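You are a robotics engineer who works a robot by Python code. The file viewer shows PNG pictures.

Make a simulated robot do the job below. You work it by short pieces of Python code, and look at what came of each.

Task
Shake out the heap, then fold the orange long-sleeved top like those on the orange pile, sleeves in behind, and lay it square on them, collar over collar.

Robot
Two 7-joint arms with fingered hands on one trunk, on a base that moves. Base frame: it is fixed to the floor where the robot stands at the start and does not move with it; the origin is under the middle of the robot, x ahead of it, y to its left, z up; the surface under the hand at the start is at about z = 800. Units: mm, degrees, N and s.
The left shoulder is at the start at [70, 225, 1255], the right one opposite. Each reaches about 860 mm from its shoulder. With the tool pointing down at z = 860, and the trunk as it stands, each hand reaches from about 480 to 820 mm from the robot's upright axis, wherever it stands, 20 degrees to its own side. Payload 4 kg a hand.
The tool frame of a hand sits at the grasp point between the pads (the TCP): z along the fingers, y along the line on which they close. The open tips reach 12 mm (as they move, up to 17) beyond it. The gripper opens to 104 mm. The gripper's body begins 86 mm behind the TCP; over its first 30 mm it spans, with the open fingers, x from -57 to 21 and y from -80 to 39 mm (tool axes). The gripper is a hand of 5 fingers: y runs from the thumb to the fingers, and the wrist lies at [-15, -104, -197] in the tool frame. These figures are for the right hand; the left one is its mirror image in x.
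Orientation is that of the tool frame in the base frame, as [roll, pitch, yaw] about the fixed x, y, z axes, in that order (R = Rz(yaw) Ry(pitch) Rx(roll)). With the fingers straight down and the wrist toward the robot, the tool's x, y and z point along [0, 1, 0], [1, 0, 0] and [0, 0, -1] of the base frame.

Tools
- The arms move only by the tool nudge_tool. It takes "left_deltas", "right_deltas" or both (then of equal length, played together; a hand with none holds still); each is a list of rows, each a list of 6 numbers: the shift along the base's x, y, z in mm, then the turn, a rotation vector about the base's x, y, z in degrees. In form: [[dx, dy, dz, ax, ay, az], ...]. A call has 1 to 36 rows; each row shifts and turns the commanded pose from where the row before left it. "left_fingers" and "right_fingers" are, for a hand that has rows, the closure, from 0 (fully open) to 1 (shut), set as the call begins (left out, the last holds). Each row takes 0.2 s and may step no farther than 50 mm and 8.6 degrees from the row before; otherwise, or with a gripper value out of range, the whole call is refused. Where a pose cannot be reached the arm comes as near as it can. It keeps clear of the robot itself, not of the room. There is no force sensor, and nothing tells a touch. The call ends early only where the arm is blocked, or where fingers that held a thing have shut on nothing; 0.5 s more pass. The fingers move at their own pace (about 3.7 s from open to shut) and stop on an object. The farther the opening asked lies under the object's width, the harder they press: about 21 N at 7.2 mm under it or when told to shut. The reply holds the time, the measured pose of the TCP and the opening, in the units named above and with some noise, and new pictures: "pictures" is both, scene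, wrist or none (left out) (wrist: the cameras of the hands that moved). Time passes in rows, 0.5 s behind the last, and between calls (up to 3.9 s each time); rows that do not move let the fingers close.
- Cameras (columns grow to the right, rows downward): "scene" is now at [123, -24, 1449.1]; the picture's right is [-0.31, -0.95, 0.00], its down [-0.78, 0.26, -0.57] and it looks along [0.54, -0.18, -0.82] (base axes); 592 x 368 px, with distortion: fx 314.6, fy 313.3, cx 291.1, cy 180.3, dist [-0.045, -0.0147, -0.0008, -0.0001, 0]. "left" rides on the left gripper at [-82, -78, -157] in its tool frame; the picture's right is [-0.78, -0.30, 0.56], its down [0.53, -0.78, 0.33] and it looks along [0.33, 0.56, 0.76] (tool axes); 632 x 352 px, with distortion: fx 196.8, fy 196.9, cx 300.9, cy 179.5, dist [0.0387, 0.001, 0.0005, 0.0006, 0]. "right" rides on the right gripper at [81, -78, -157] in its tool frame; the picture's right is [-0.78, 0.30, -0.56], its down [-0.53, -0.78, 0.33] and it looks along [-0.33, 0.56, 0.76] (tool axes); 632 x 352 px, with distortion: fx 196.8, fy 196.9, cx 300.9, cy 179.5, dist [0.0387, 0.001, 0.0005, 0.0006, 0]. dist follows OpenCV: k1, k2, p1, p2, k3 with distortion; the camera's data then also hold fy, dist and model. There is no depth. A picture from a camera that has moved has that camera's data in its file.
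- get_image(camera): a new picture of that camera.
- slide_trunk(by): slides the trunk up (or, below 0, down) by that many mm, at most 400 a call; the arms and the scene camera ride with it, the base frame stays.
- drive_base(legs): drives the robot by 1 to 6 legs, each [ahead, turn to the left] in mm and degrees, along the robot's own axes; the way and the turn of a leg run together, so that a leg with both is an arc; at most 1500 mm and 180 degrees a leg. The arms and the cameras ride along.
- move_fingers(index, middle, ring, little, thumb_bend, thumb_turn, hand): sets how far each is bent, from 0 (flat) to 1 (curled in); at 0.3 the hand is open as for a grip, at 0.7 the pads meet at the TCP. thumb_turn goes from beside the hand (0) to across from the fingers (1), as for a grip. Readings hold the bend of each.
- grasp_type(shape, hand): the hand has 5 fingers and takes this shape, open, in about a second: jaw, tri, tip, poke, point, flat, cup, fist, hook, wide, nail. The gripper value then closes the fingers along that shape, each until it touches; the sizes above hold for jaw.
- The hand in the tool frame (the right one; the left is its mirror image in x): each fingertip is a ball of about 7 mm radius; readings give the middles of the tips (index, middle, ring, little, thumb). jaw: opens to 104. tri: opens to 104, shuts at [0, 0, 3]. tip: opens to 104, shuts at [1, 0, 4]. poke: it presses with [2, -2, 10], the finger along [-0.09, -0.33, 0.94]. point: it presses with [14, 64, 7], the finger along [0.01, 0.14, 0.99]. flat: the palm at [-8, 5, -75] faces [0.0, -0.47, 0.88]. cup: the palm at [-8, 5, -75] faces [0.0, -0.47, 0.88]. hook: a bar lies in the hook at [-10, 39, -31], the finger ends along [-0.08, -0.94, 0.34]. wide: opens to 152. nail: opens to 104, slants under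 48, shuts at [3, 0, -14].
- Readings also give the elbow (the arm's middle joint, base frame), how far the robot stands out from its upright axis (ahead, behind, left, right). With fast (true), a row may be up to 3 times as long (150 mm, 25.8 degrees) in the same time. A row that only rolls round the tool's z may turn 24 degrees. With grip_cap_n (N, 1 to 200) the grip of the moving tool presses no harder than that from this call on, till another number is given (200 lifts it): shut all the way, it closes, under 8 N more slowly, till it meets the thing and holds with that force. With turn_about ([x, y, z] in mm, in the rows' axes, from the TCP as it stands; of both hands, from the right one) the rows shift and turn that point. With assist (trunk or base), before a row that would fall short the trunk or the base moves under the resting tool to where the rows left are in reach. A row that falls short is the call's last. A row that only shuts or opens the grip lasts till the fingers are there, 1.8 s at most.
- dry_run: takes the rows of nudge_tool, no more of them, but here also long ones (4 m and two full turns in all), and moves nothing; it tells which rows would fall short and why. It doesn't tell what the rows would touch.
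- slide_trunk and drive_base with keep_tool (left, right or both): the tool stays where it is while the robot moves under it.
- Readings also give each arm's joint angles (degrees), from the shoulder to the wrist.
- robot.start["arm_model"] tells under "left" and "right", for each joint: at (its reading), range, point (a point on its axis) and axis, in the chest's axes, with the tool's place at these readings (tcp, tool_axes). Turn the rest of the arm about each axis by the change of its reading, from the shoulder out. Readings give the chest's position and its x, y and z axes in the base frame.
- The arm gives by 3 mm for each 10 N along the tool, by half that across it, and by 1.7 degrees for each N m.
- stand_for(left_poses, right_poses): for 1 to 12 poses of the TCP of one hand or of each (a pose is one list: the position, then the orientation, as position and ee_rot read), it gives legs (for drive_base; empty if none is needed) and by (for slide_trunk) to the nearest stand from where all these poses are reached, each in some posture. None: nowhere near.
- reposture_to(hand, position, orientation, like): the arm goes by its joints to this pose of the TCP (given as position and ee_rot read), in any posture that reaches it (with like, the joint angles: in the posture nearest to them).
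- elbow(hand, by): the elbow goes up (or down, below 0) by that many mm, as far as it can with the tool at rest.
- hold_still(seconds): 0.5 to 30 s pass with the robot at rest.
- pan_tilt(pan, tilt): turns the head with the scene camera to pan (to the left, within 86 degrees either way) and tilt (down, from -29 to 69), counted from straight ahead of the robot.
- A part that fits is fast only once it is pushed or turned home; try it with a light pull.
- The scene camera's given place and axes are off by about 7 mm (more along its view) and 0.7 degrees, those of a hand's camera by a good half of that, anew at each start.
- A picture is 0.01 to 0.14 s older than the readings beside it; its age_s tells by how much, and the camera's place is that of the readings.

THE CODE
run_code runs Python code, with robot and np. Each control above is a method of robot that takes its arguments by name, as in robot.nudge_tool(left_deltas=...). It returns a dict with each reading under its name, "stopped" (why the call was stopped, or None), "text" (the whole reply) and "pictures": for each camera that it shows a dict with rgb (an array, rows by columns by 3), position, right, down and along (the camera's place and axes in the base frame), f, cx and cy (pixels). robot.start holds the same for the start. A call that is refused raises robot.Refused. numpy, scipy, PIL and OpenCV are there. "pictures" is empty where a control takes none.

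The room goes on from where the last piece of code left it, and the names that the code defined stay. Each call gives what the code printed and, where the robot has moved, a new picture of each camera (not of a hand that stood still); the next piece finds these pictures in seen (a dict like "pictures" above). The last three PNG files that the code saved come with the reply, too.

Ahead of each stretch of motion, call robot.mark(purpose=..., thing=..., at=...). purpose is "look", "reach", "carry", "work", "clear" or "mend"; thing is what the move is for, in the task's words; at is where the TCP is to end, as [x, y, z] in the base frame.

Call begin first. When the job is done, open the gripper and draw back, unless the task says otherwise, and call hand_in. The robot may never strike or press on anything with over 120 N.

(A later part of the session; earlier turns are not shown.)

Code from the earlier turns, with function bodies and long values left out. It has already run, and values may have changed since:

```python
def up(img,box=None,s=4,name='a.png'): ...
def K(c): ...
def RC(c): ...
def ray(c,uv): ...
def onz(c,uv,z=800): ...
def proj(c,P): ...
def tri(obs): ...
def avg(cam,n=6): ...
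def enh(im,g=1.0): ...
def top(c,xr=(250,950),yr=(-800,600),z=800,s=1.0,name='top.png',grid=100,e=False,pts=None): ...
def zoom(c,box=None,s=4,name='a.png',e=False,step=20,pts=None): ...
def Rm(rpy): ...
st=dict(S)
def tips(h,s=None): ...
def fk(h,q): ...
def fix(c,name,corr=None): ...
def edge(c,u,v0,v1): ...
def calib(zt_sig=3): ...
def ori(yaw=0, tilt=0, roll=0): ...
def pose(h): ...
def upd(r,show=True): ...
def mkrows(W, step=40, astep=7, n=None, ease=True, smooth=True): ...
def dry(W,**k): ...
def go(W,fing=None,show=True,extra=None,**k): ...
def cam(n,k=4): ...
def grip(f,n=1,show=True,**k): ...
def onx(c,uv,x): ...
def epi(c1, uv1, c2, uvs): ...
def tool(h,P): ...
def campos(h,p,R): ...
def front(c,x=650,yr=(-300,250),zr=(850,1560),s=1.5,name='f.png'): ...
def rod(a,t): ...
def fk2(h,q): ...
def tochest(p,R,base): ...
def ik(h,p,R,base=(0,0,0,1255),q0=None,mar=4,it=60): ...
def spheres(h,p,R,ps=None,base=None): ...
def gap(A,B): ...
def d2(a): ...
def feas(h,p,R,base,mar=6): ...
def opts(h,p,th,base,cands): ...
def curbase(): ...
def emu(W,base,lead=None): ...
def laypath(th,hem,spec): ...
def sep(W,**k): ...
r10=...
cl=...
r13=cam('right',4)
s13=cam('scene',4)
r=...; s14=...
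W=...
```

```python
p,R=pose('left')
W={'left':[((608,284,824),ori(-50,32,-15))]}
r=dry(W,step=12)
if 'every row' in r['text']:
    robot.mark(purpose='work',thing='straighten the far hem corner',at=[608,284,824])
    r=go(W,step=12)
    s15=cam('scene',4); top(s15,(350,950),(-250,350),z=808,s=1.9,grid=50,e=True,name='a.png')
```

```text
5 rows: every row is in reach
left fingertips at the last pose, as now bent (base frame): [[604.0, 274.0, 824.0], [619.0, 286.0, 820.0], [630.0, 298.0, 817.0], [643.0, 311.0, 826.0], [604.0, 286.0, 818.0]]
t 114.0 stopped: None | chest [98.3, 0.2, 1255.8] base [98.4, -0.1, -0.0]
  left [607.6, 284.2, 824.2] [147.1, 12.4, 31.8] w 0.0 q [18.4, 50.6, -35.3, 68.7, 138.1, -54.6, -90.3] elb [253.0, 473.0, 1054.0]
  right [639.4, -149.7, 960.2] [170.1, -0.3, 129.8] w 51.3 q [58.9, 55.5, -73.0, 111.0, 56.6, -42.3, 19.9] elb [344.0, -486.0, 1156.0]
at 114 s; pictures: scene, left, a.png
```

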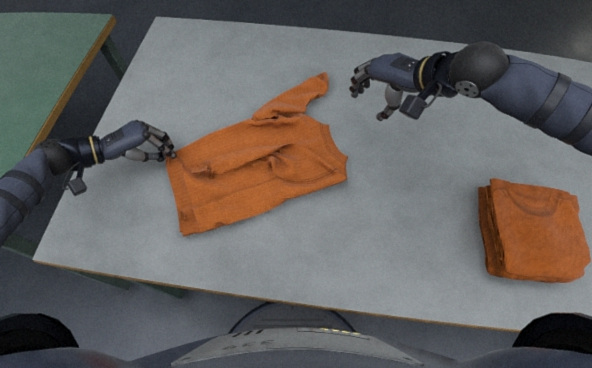

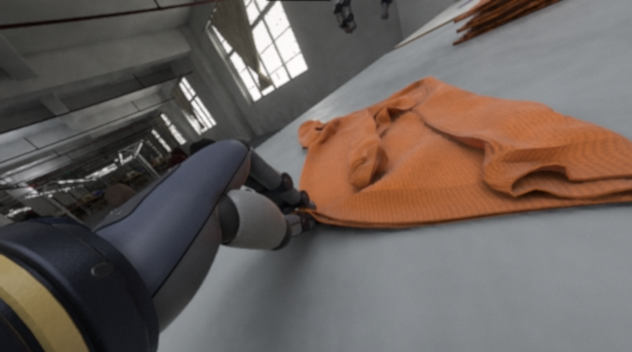

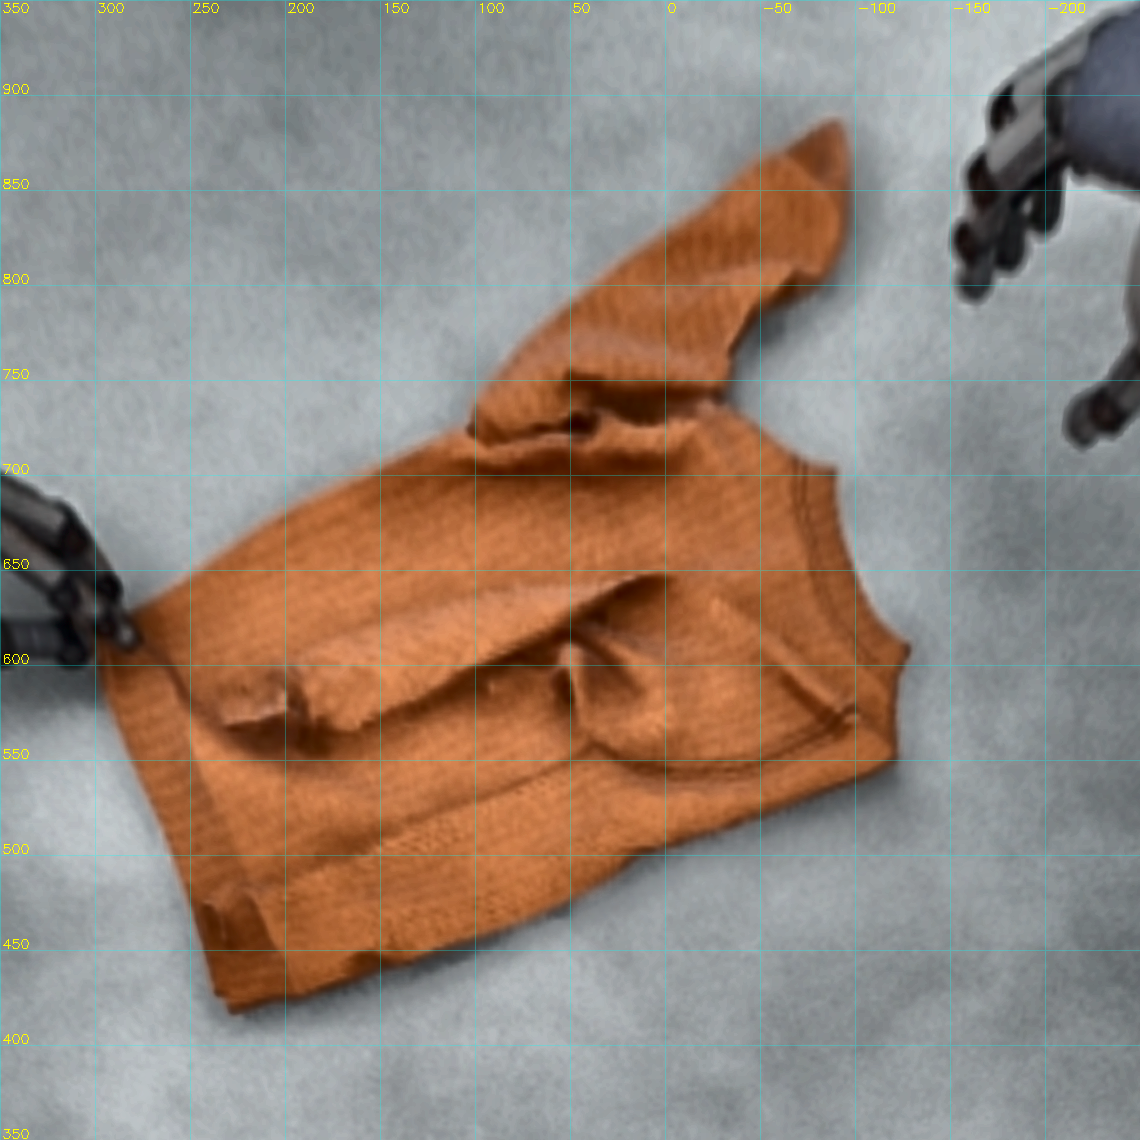

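```python
p,R=pose('left')
W={'left':[(p-25*R[:,2]+[0,8,0],R),((600,300,900),ori(-20,15,-5)),((612,268,940),ori(24,0,0))],
   'right':[((660,-145,960),ori(30,10,0)),((720,-120,965),ori(5,8,0)),((820,-75,965),ori(-35,4,0))]}
r=dry(W,step=36)
if 'every row' in r['text']:
    robot.mark(purpose='clear',thing='far hem corner of the orange top',at=[600,300,900])
    grip({'left':0.72},show=False)
    robot.mark(purpose='reach',thing='far side edge and far cuff of the orange top',at=[612,268,812])
    r=go(W,{'left':0.55,'right':0.5},step=36,show=False)
    r=upd(robot.slide_trunk(by=-75))
    s16=cam('scene',4); l16=cam('left',4); r16=cam('right',4)
    top(l16,(400,760),(60,380),z=805,s=3,grid=20,e=True,name='a.png'); top(r16,(650,950),(-160,140),z=810,s=3.3,grid=20,e=True,name='b.png'); top(s16,(350,950),(-250,350),z=808,s=1.9,grid=50,e=True,name='c.png')
```

```text
16 rows: every row is in reach
left fingertips at the last pose, as now bent (base frame): [[619.0, 262.0, 935.0], [610.0, 279.0, 936.0], [601.0, 292.0, 939.0], [597.0, 308.0, 952.0], [606.0, 264.0, 937.0]]
right fingertips at the last pose, as now bent (base frame): [[851.0, -89.0, 963.0], [842.0, -103.0, 963.0], [832.0, -118.0, 967.0], [825.0, -131.0, 980.0], [793.0, -56.0, 960.0]]
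t 121.1 stopped: None | chest [98.0, 0.3, 1180.3] base [98.4, -0.1, -0.0]
  left [611.6, 267.4, 866.0] [179.8, 0.0, 113.8] w 45.5 q [24.5, 40.2, -29.8, 118.7, 16.7, -96.2, 59.2] elb [292.0, 431.0, 952.0]
  right [820.3, -75.3, 891.4] [175.9, 0.1, 55.3] w 51.3 q [69.5, 2.8, -67.2, 52.1, 20.3, -85.4, 79.2] elb [480.0, -223.0, 1072.0]
at 121 s; pictures: scene, right, left, a.png, b.png, c.png
```

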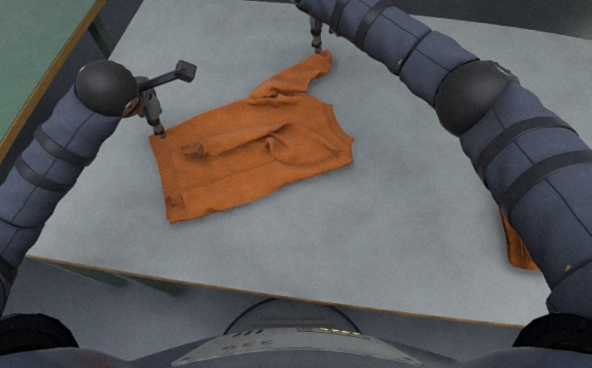

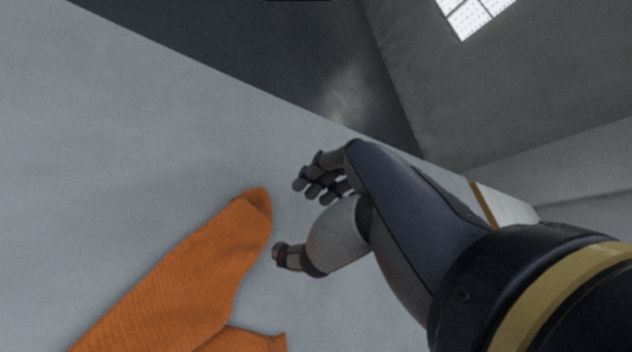

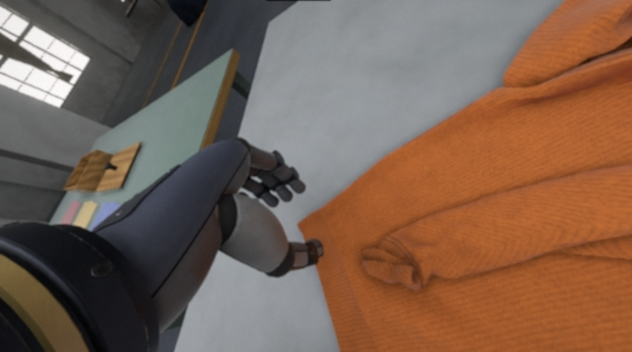

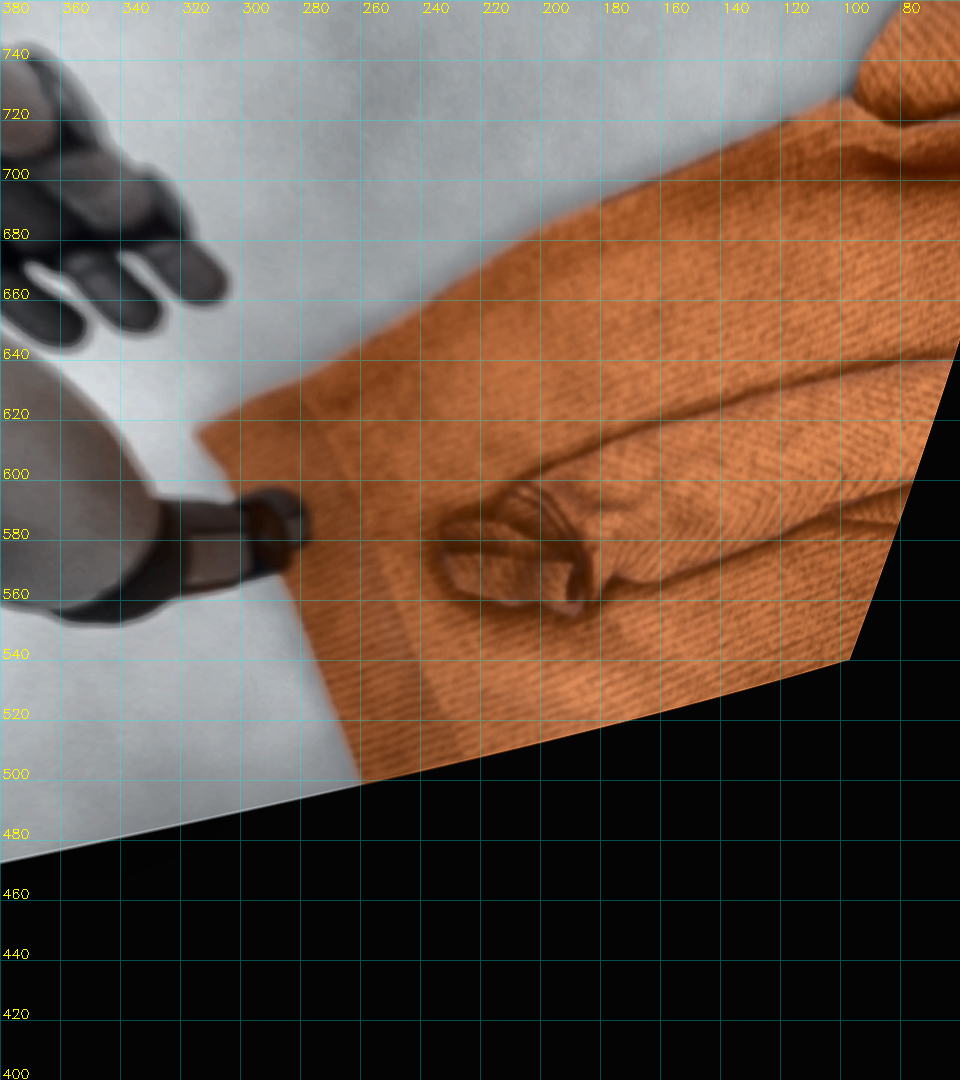

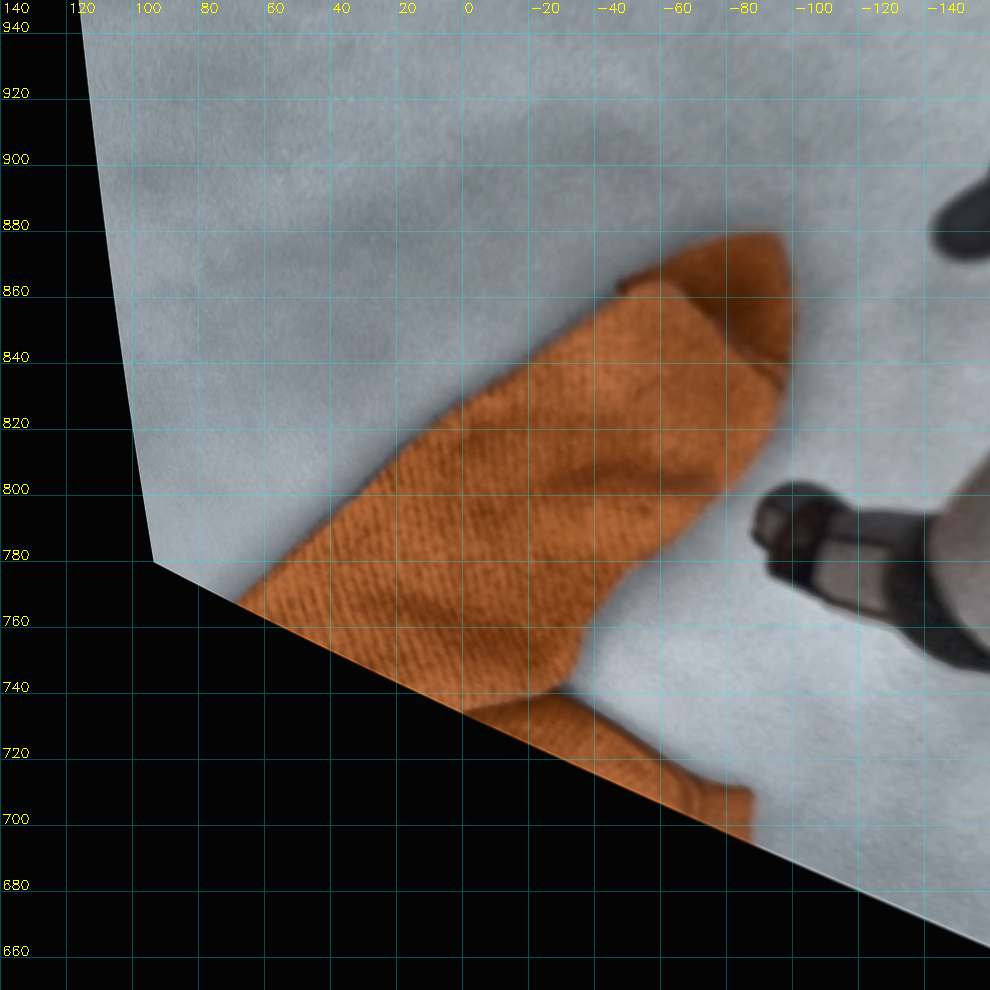

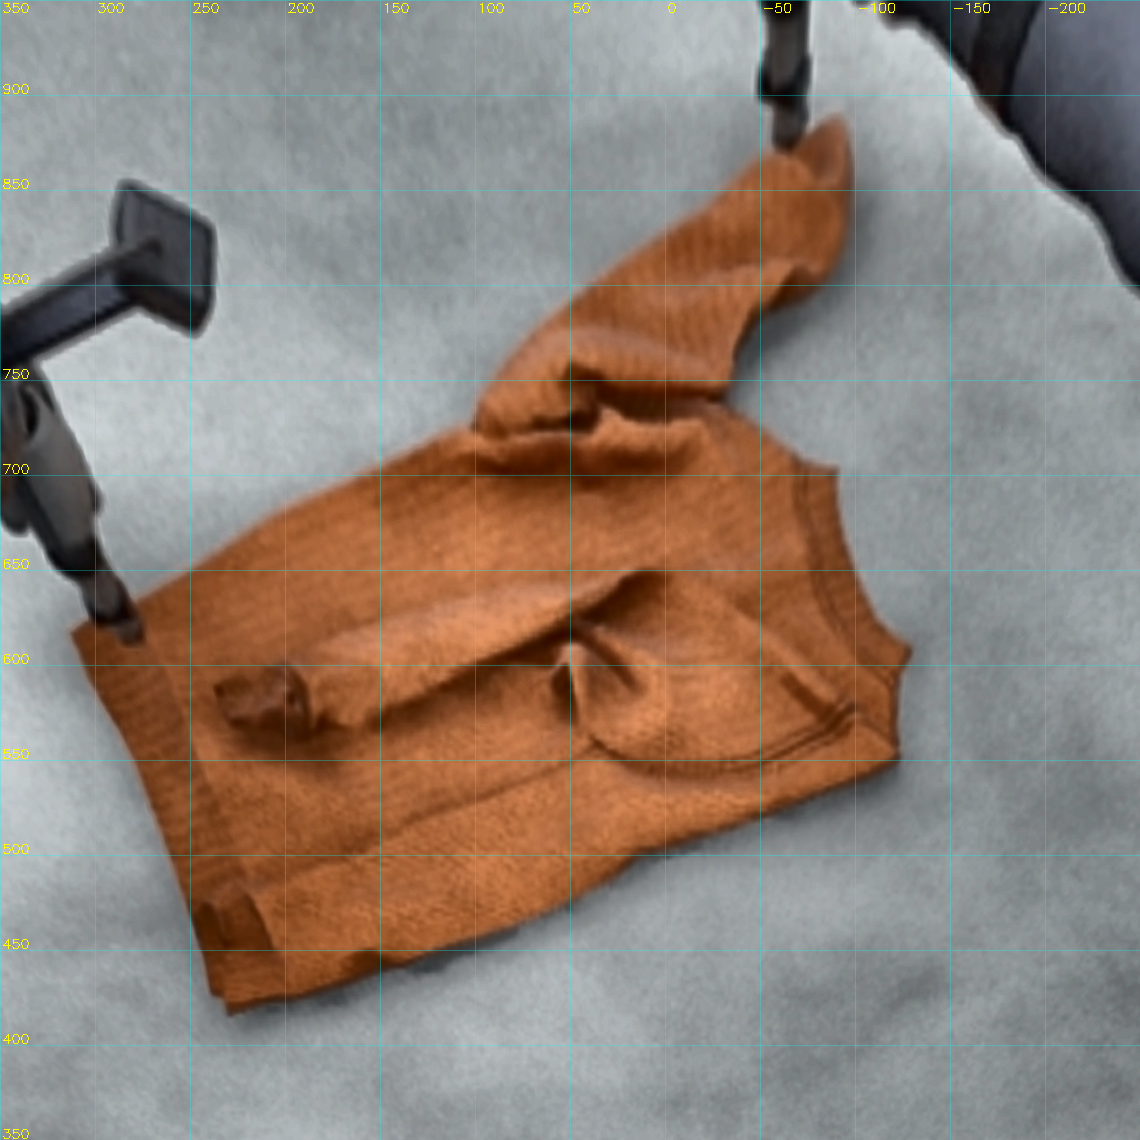

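```python
print(tri([(s16,(181,150)),(l16,(362,255))]), tri([(s16,(203,155)),(l16,(418,290))]))
RA=ori(24,0,0)
W={'left':[((585,215,858),RA),((578,200,821),RA)]}
r=dry(W,step=25)
if 'every row' in r['text']:
    robot.mark(purpose='mend',thing='near sleeve, too far across the back',at=[510,172,828])
    r=go(W,{'left':0.52},step=25)
    c=cam('left',3); zoom(c,(230,130,450,300),5,'a.png',e=True)
```

```text
(array([579.8, 232.6, 808.8]), [1.7, 1.7]) (array([557.1, 183.3, 823.9]), [2.3, 2.3])
6 rows: every row is in reach
left fingertips at the last pose, as now bent (base frame): [[608.0, 207.0, 816.0], [601.0, 223.0, 816.0], [596.0, 238.0, 820.0], [591.0, 253.0, 832.0], [550.0, 188.0, 817.0]]
t 122.8 stopped: None | chest [98.5, 0.4, 1180.3] base [98.4, -0.1, -0.0]
  left [578.5, 200.6, 819.4] [-179.7, -0.2, 113.9] w 49.3 q [20.6, 32.8, -38.7, 120.3, 5.5, -98.5, 65.6] elb [283.0, 393.0, 920.0]
  right [820.5, -75.1, 890.3] [175.9, 0.2, 55.3] w 51.3 q [69.5, 2.8, -67.2, 52.1, 20.3, -85.3, 79.3] elb [480.0, -223.0, 1072.0]
at 123 s; pictures: scene, left, a.png
```

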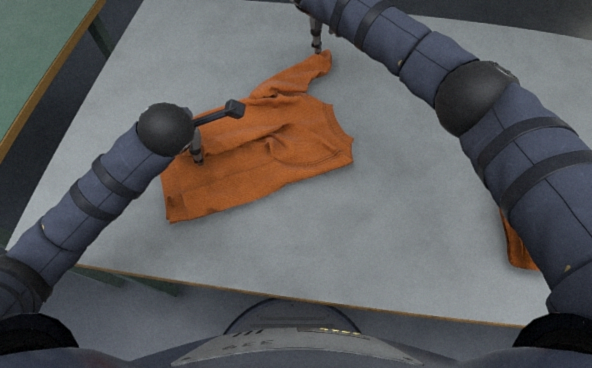

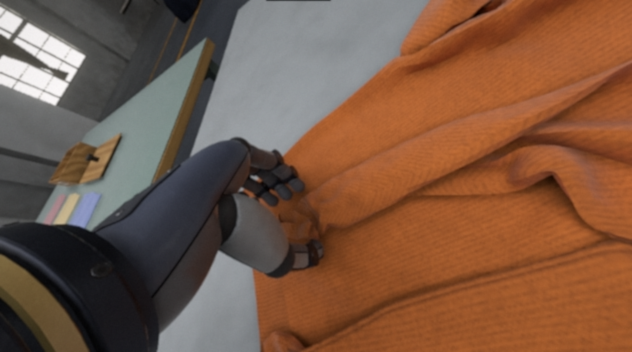

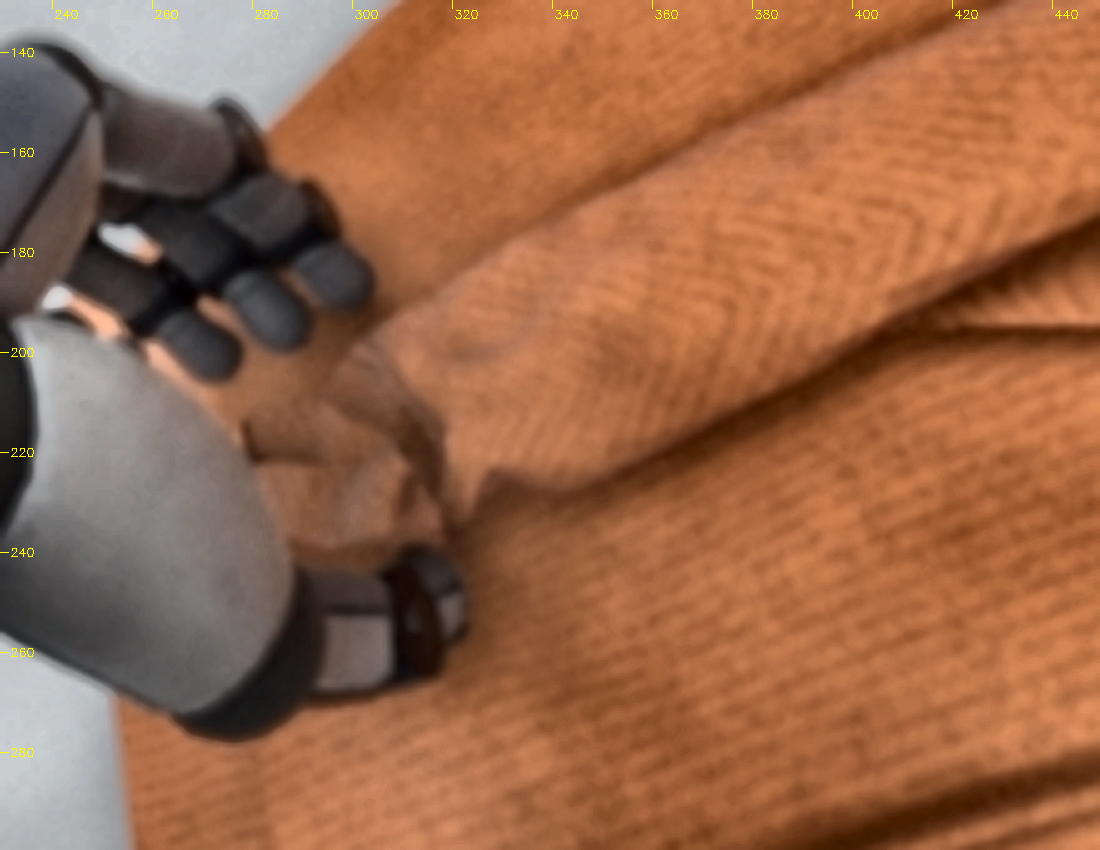

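```python
r=grip({'left':1.0},show=False); print(st['left_fingertips'])
W={'left':[((570,190,858),RA),((535,176,865),RA),((514,176,836),RA)]}
r=dry(W,step=22)
if 'every row' in r['text']:
    r=go(W,step=22)
    c=cam('left',3); s17=cam('scene',3); top(s17,(350,950),(-250,350),z=808,s=1.9,grid=50,e=True,name='c.png')
```

```text
[[-2.9, 5.2, 5.2], [11.8, 2.5, 4.7], [27.0, -1.2, 0.3], [42.8, 2.0, -12.4], [1.0, -10.5, 4.1]]
7 rows: every row is in reach
left fingertips at the last pose, as now bent (base frame): [[521.0, 176.0, 831.0], [512.0, 187.0, 831.0], [502.0, 200.0, 836.0], [498.0, 216.0, 848.0], [504.0, 173.0, 832.0]]
t 127.6 stopped: None | chest [98.5, 0.3, 1179.8] base [98.4, -0.1, -0.0]
  left [513.1, 176.1, 836.7] [-179.9, 0.0, 114.4] w 0.0 q [16.6, 32.5, -43.0, 132.6, 0.4, -108.4, 70.4] elb [265.0, 391.0, 910.0]
  right [820.5, -75.2, 890.3] [175.9, 0.2, 55.3] w 51.3 q [69.5, 2.8, -67.2, 52.1, 20.3, -85.4, 79.2] elb [480.0, -223.0, 1071.0]
at 128 s; pictures: scene, left, c.png
```

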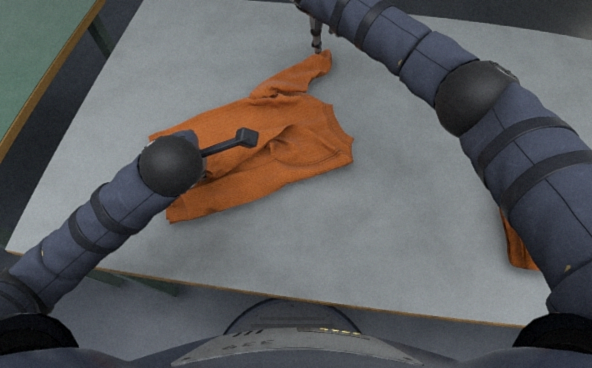

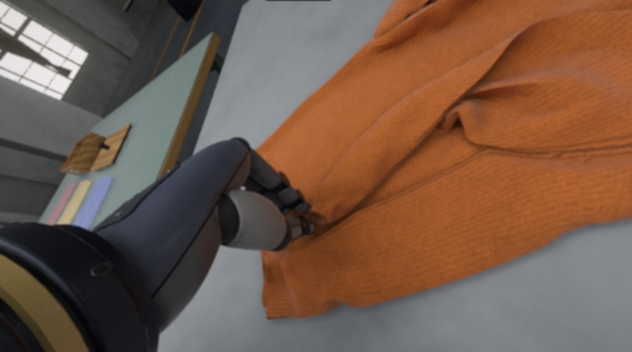

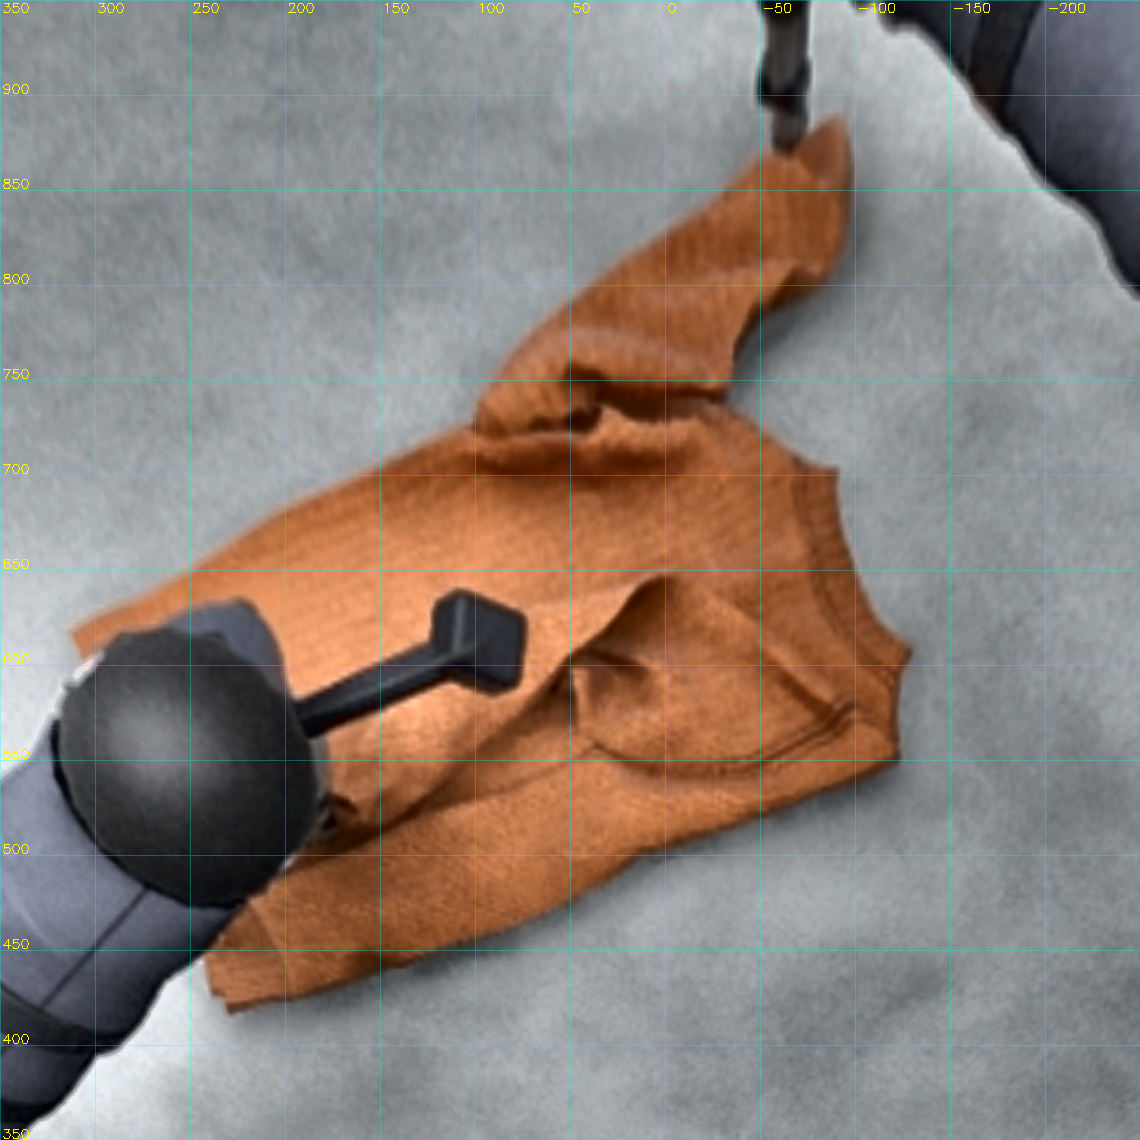

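```python
r=go({'left':[((504,180,826),RA)]},n=1,show=False)
grip({'left':0.68},show=False)
RB=ori(-38,2,0)
pr,Rr=pose('right')
W={'left':[((508,184,862),RA),((595,258,862),RA),((621,283,836),RA),((621,283,812),RA)],
   'right':[((826,-75,885),Rr),((846,-74,865),RB),((853,-75,838),RB),((853,-75,812.5),RB)]}
r=dry(W,step=28)
if 'every row' in r['text']:
    robot.mark(purpose='reach',thing='far side edge and far cuff of the orange top',at=[621,283,812])
    r=go(W,{'left':0.57,'right':0.48},step=28)
    c=cam('left',3); zoom(c,(230,130,450,300),5,'a.png',e=True); c=cam('right',3); zoom(c,(180,130,400,300),5,'b.png',e=True)
```

```text
10 rows: right hand would fall short: row 9, 10 (row 9: the arm is stretched; short by 5.0 mm and 0.0 degrees; the last pose is in reach with the trunk moved by -50.0 mm; with assist the robot looks for a place from which the rows are in reach)
left fingertips at the last pose, as now bent (base frame): [[646.0, 287.0, 808.0], [639.0, 303.0, 808.0], [632.0, 317.0, 811.0], [627.0, 333.0, 824.0], [598.0, 273.0, 809.0]]
right fingertips at the last pose, as now bent (base frame): [[883.0, -91.0, 810.0], [872.0, -104.0, 810.0], [862.0, -118.0, 814.0], [854.0, -131.0, 826.0], [826.0, -54.0, 808.0]]
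at 130 s; pictures: scene, left
```

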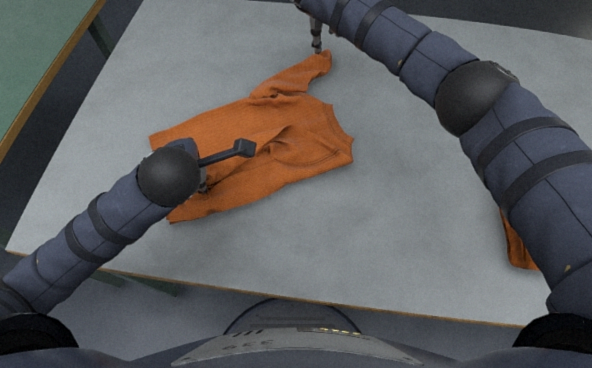

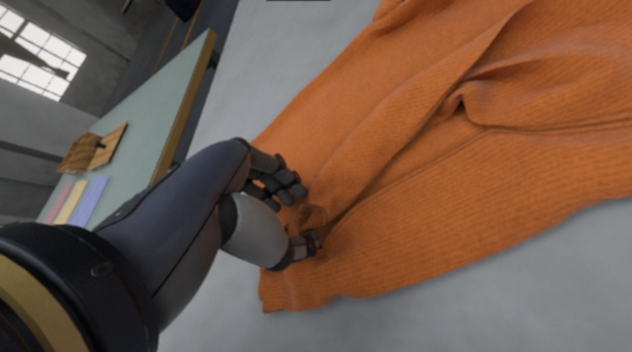

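```python
RB=ori(-28,5,0)
W={'left':[((508,184,862),RA),((595,258,862),RA),((621,283,836),RA),((621,283,812),RA)],
   'right':[((826,-75,885),Rr),((842,-72,865),RB),((846,-72,838),RB),((846,-72,814),RB)]}
r=dry(W,step=28)
if 'every row' in r['text']:
    robot.mark(purpose='reach',thing='far side edge and far cuff of the orange top',at=[621,283,812])
    r=go(W,{'left':0.57,'right':0.48},step=28)
    c=cam('left',3); zoom(c,(230,130,450,300),5,'a.png',e=True); c=cam('right',3); zoom(c,(180,130,400,300),5,'b.png',e=True)
```

```text
10 rows: every row is in reach
left fingertips at the last pose, as now bent (base frame): [[646.0, 287.0, 808.0], [639.0, 303.0, 808.0], [632.0, 318.0, 811.0], [627.0, 333.0, 824.0], [598.0, 273.0, 809.0]]
right fingertips at the last pose, as now bent (base frame): [[878.0, -83.0, 813.0], [870.0, -98.0, 813.0], [862.0, -113.0, 817.0], [856.0, -127.0, 829.0], [816.0, -56.0, 808.0]]
t 132.4 stopped: None | chest [97.4, 0.3, 1180.0] base [98.4, -0.1, -0.0]
  left [620.6, 283.2, 813.1] [179.8, 0.3, 114.1] w 43.2 q [19.8, 40.6, -30.3, 112.2, 14.0, -85.9, 59.5] elb [272.0, 432.0, 944.0]
  right [845.0, -71.8, 815.7] [175.3, -0.2, 61.7] w 52.7 q [67.7, -2.5, -73.6, 34.3, 22.5, -66.0, 76.2] elb [474.0, -192.0, 1061.0]
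at 132 s; pictures: scene, right, left, a.png, b.png
```

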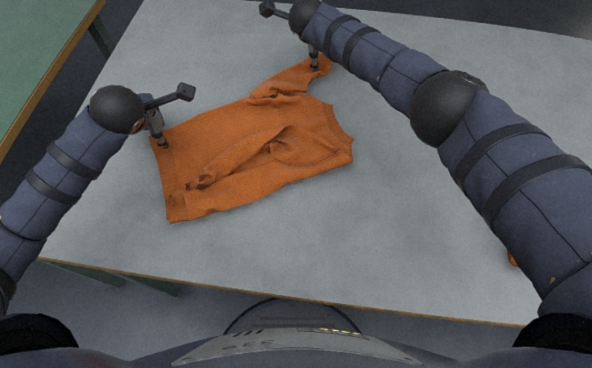

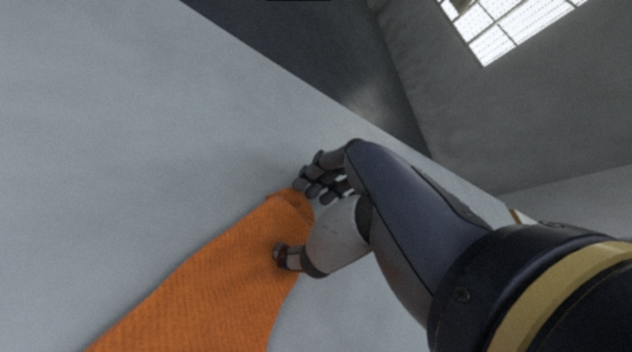

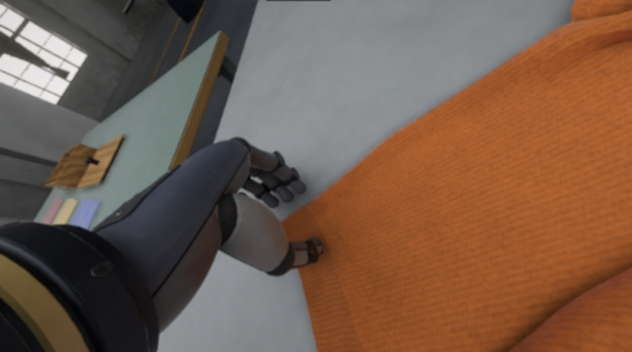

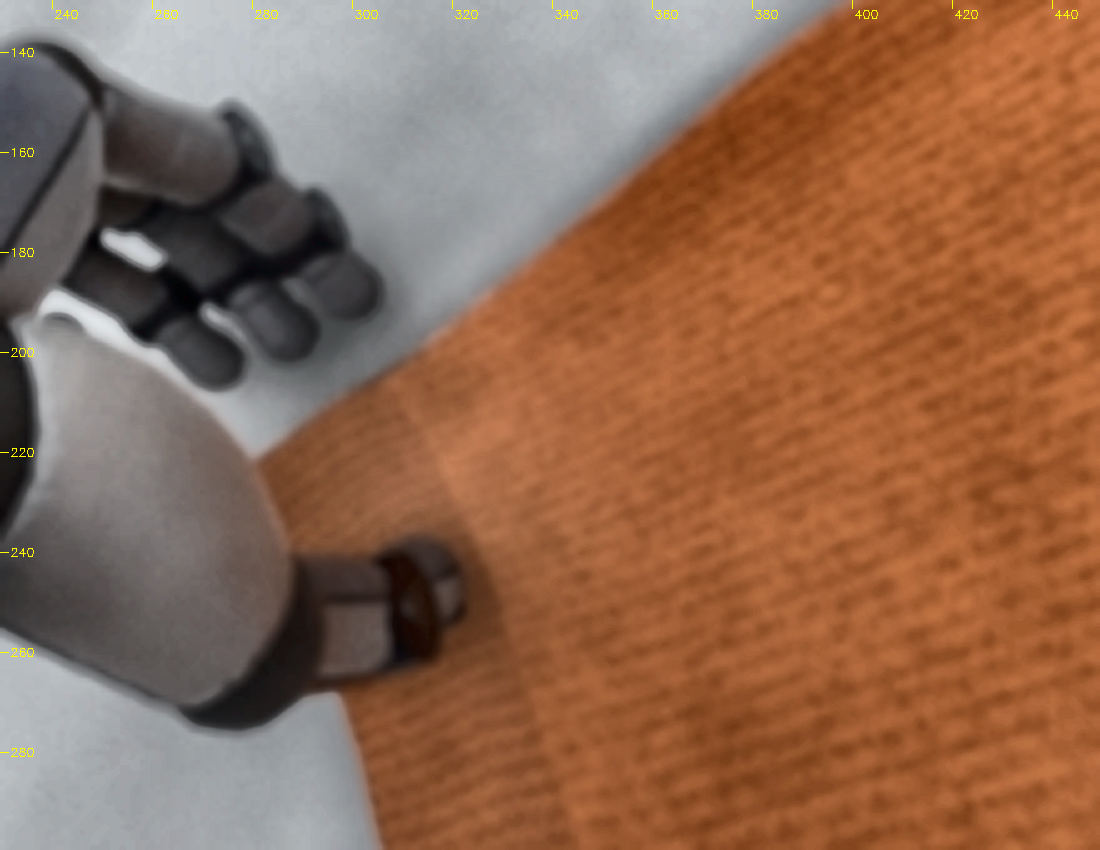

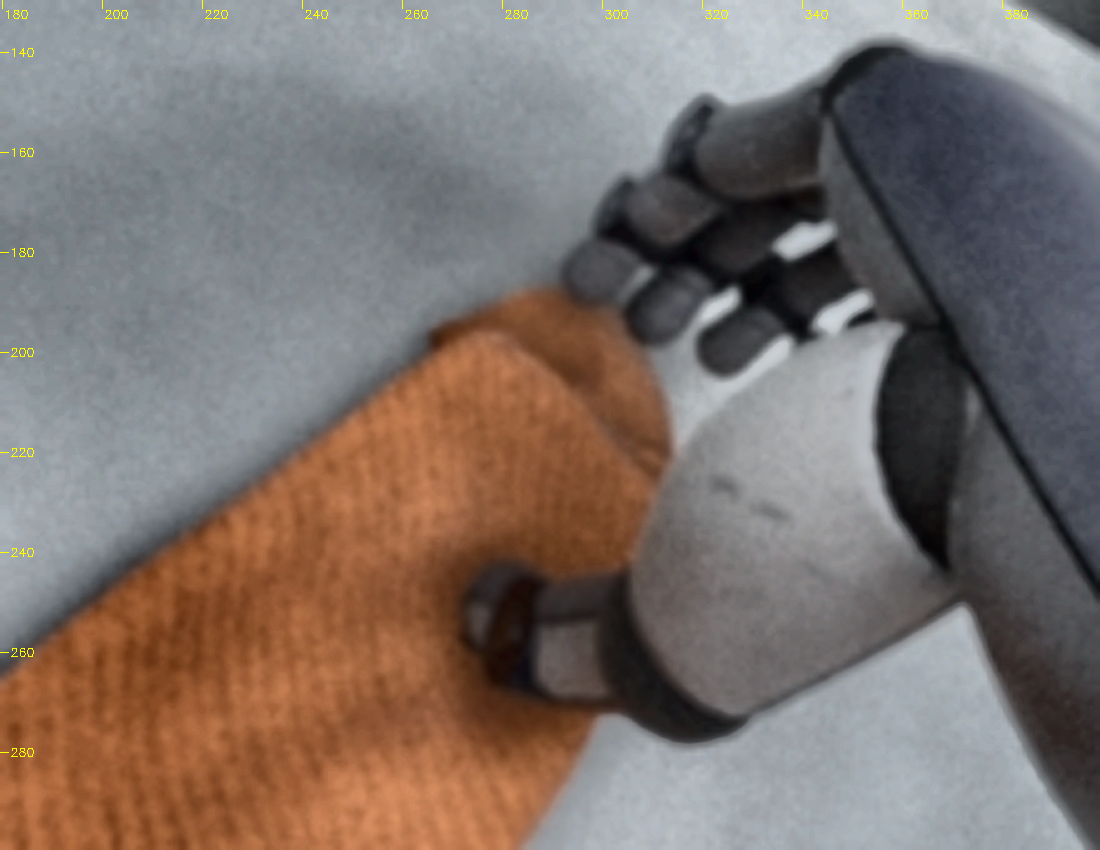

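```python
r=grip({'left':1.0,'right':1.0}); print(st['left_fingertips'],st['right_fingertips'])
W={'left':[((620,283,830),ori(24,0,0)),((600,274,862),ori(24,8,0))],
   'right':[((815,-45,900),ori(-22,5,0)),((715,10,1000),ori(-8,8,0))]}
r=dry(W,step=28)
if 'every row' in r['text']:
    robot.mark(purpose='work',thing='fold the far side and sleeve in over the back',at=[534,248,820])
    r=go(W,step=28)
    c=cam('left',3); zoom(c,(230,0,632,300),3,'a.png',e=True); c=cam('right',3); zoom(c,(100,130,400,352),4,'b.png',e=True)
```

```text
t 135.3 stopped: None | chest [97.6, 0.4, 1179.9] base [98.4, -0.1, -0.0]
  left [620.6, 283.7, 813.9] [179.7, 0.3, 114.1] w 0.0 q [19.8, 40.7, -30.2, 112.3, 14.0, -86.1, 59.5] elb [272.0, 433.1, 944.0]
  right [844.7, -71.7, 814.7] [175.2, -0.1, 61.6] w 0.0 q [67.6, -2.5, -73.5, 34.5, 22.4, -66.1, 76.3] elb [474.0, -192.0, 1060.0]
[[-6.8, 2.2, 3.9], [13.0, -1.4, 4.0], [26.7, -0.9, -0.2], [42.3, 2.4, -11.7], [-0.3, -9.3, 3.8]] [[6.4, 2.9, 3.8], [-11.0, 3.1, 5.3], [-28.6, -0.3, -0.3], [-43.9, 0.6, -12.1], [-1.4, -10.3, 3.2]]
11 rows: every row is in reach
left fingertips at the last pose, as now bent (base frame): [[606.0, 268.0, 857.0], [595.0, 285.0, 856.0], [589.0, 298.0, 860.0], [584.0, 312.0, 872.0], [592.0, 270.0, 855.0]]
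right fingertips at the last pose, as now bent (base frame): [[720.0, 16.0, 996.0], [718.0, -1.0, 995.0], [712.0, -18.0, 999.0], [709.0, -33.0, 1011.0], [707.0, 10.0, 994.0]]
t 138.2 stopped: None | chest [98.5, 0.4, 1179.9] base [98.4, -0.1, -0.0]
  left [600.3, 274.1, 860.1] [172.3, 0.0, 114.1] w 0.0 q [18.0, 42.6, -30.4, 123.9, 7.5, -91.7, 62.8] elb [263.0, 441.0, 948.0]
  right [715.4, 9.6, 999.4] [171.8, 0.2, 82.0] w 0.0 q [74.6, 11.1, -70.5, 90.7, 29.3, -96.4, 73.4] elb [485.0, -270.0, 1099.0]
at 139 s; pictures: scene, right, left, a.png, b.png
```

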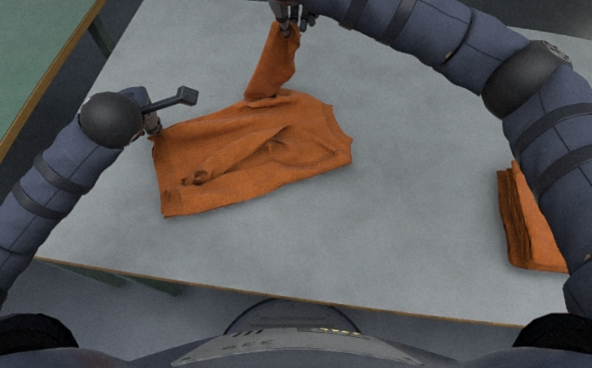

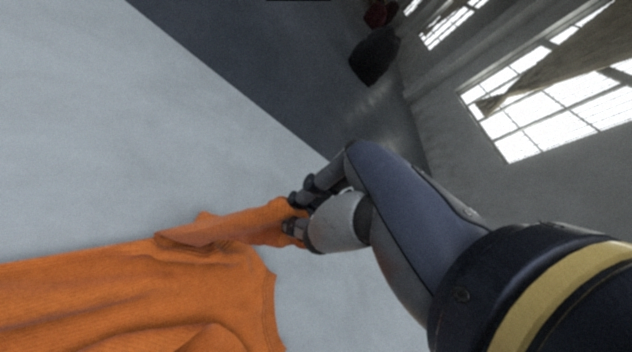

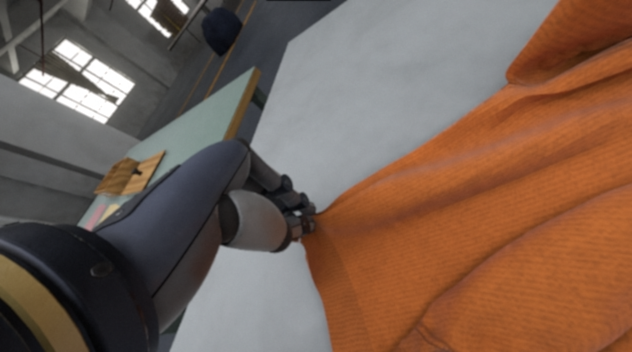

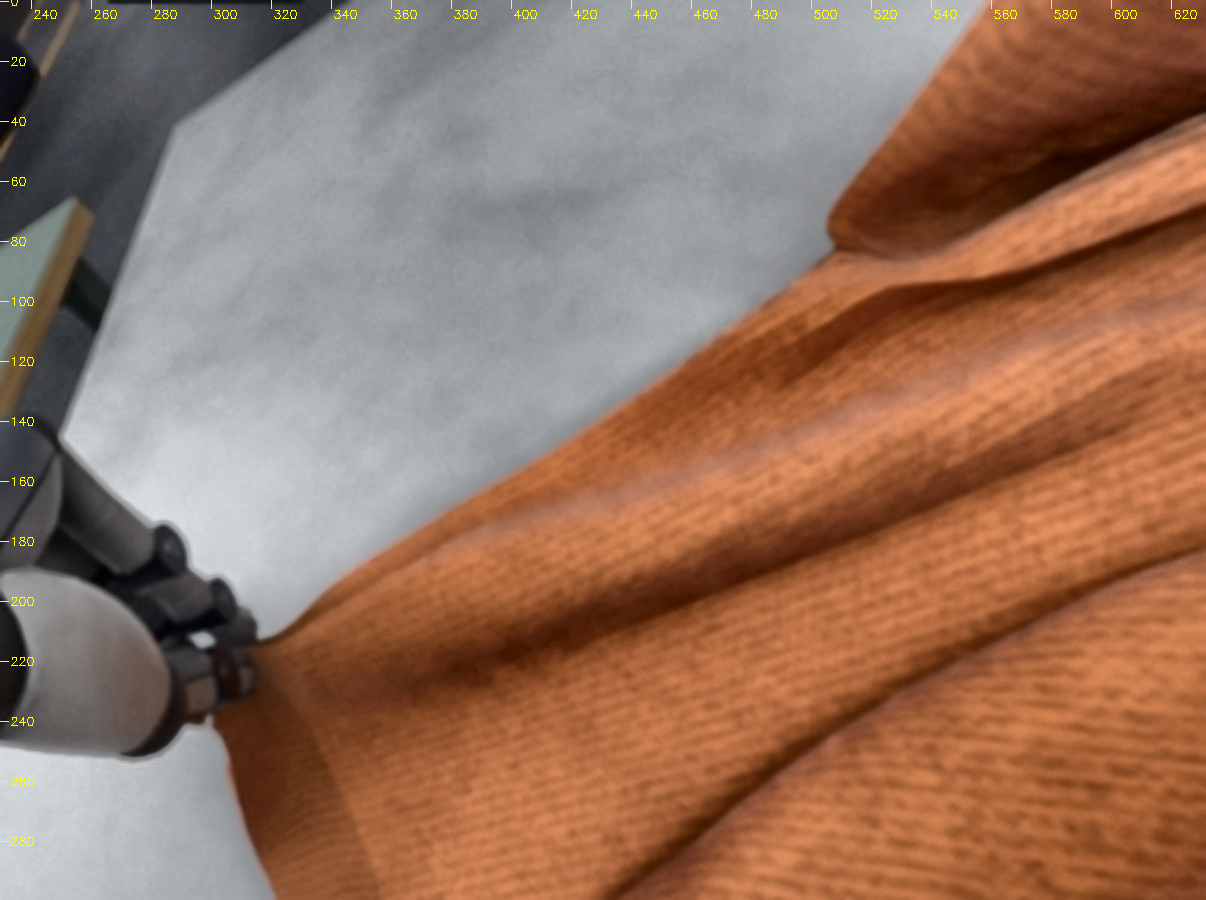

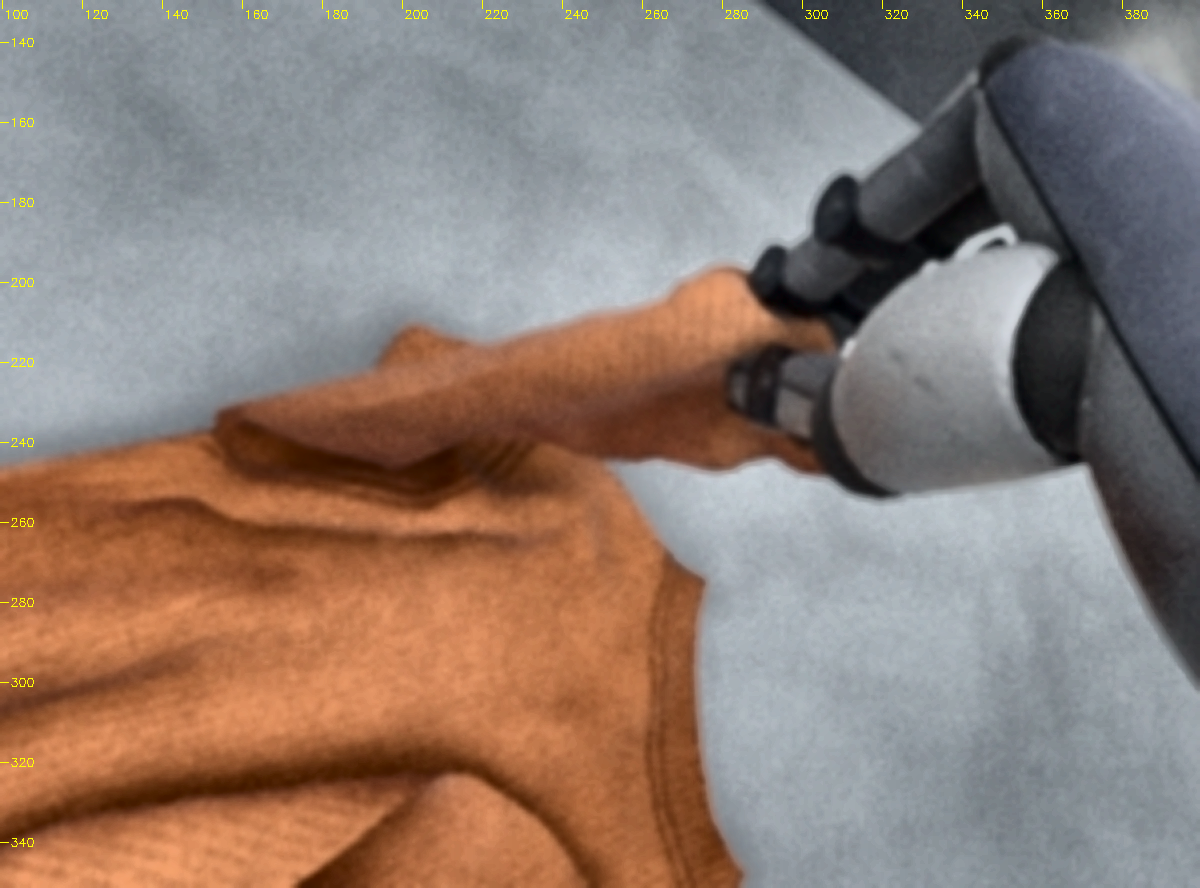

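```python
s18=cam('scene',4); top(s18,(350,950),(-250,350),z=808,s=1.9,grid=50,e=True,name='c.png')
r18=cam('right',3); print(tri([(s18,(244.5,98)),(r18,(153,238))]))
```

```text
(array([707.1, 107.1, 825. ]), [0.1, 0.1])
at 139 s; pictures: c.png
```

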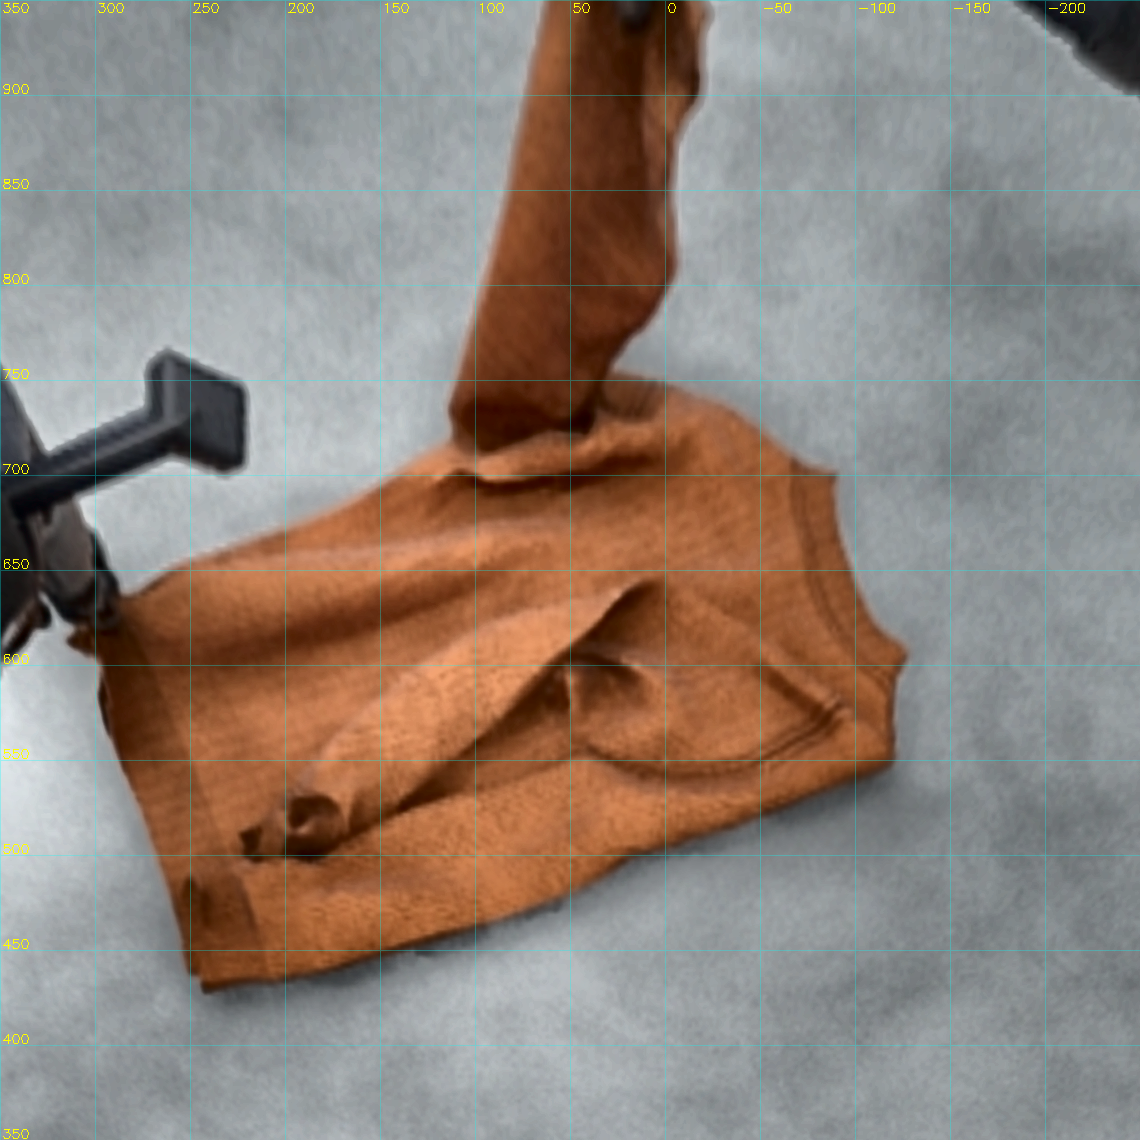

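```python
W={'left':[((566,267,862),ori(24,16,0)),((543,260,830),ori(24,24,0))],
   'right':[((590,40,1000),ori(10,12,0)),((485,55,930),ori(30,18,0))]}
r=dry(W,step=26)
if 'every row' in r['text']:
    r=go(W,step=26)
    c=cam('left',3); zoom(c,(230,0,632,300),3,'a.png',e=True); r19=cam('right',3); zoom(r19,(100,60,420,352),3.6,'b.png',e=True)
    s19=cam('scene',3); top(s19,(350,950),(-250,350),z=808,s=1.9,grid=50,e=True,name='c.png')
```

```text
12 rows: every row is in reach
left fingertips at the last pose, as now bent (base frame): [[549.0, 254.0, 827.0], [539.0, 271.0, 826.0], [532.0, 283.0, 830.0], [523.0, 296.0, 842.0], [537.0, 256.0, 823.0]]
right fingertips at the last pose, as now bent (base frame): [[485.0, 64.0, 927.0], [494.0, 49.0, 926.0], [500.0, 31.0, 930.0], [505.0, 16.0, 941.0], [478.0, 51.0, 923.0]]
t 142.6 stopped: None | chest [98.5, 0.3, 1179.5] base [98.4, -0.1, -0.0]
  left [542.8, 259.4, 830.0] [155.7, -0.3, 113.8] w 0.0 q [1.7, 45.1, -40.6, 132.0, -25.7, -85.0, 77.3] elb [191.0, 450.0, 938.0]
  right [486.2, 54.9, 929.7] [162.4, -0.2, 120.3] w 0.0 q [61.7, 22.3, -88.4, 135.3, 11.3, -88.5, 74.7] elb [444.0, -332.0, 1031.0]
at 145 s; pictures: scene, right, left, a.png, b.png, c.png
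```

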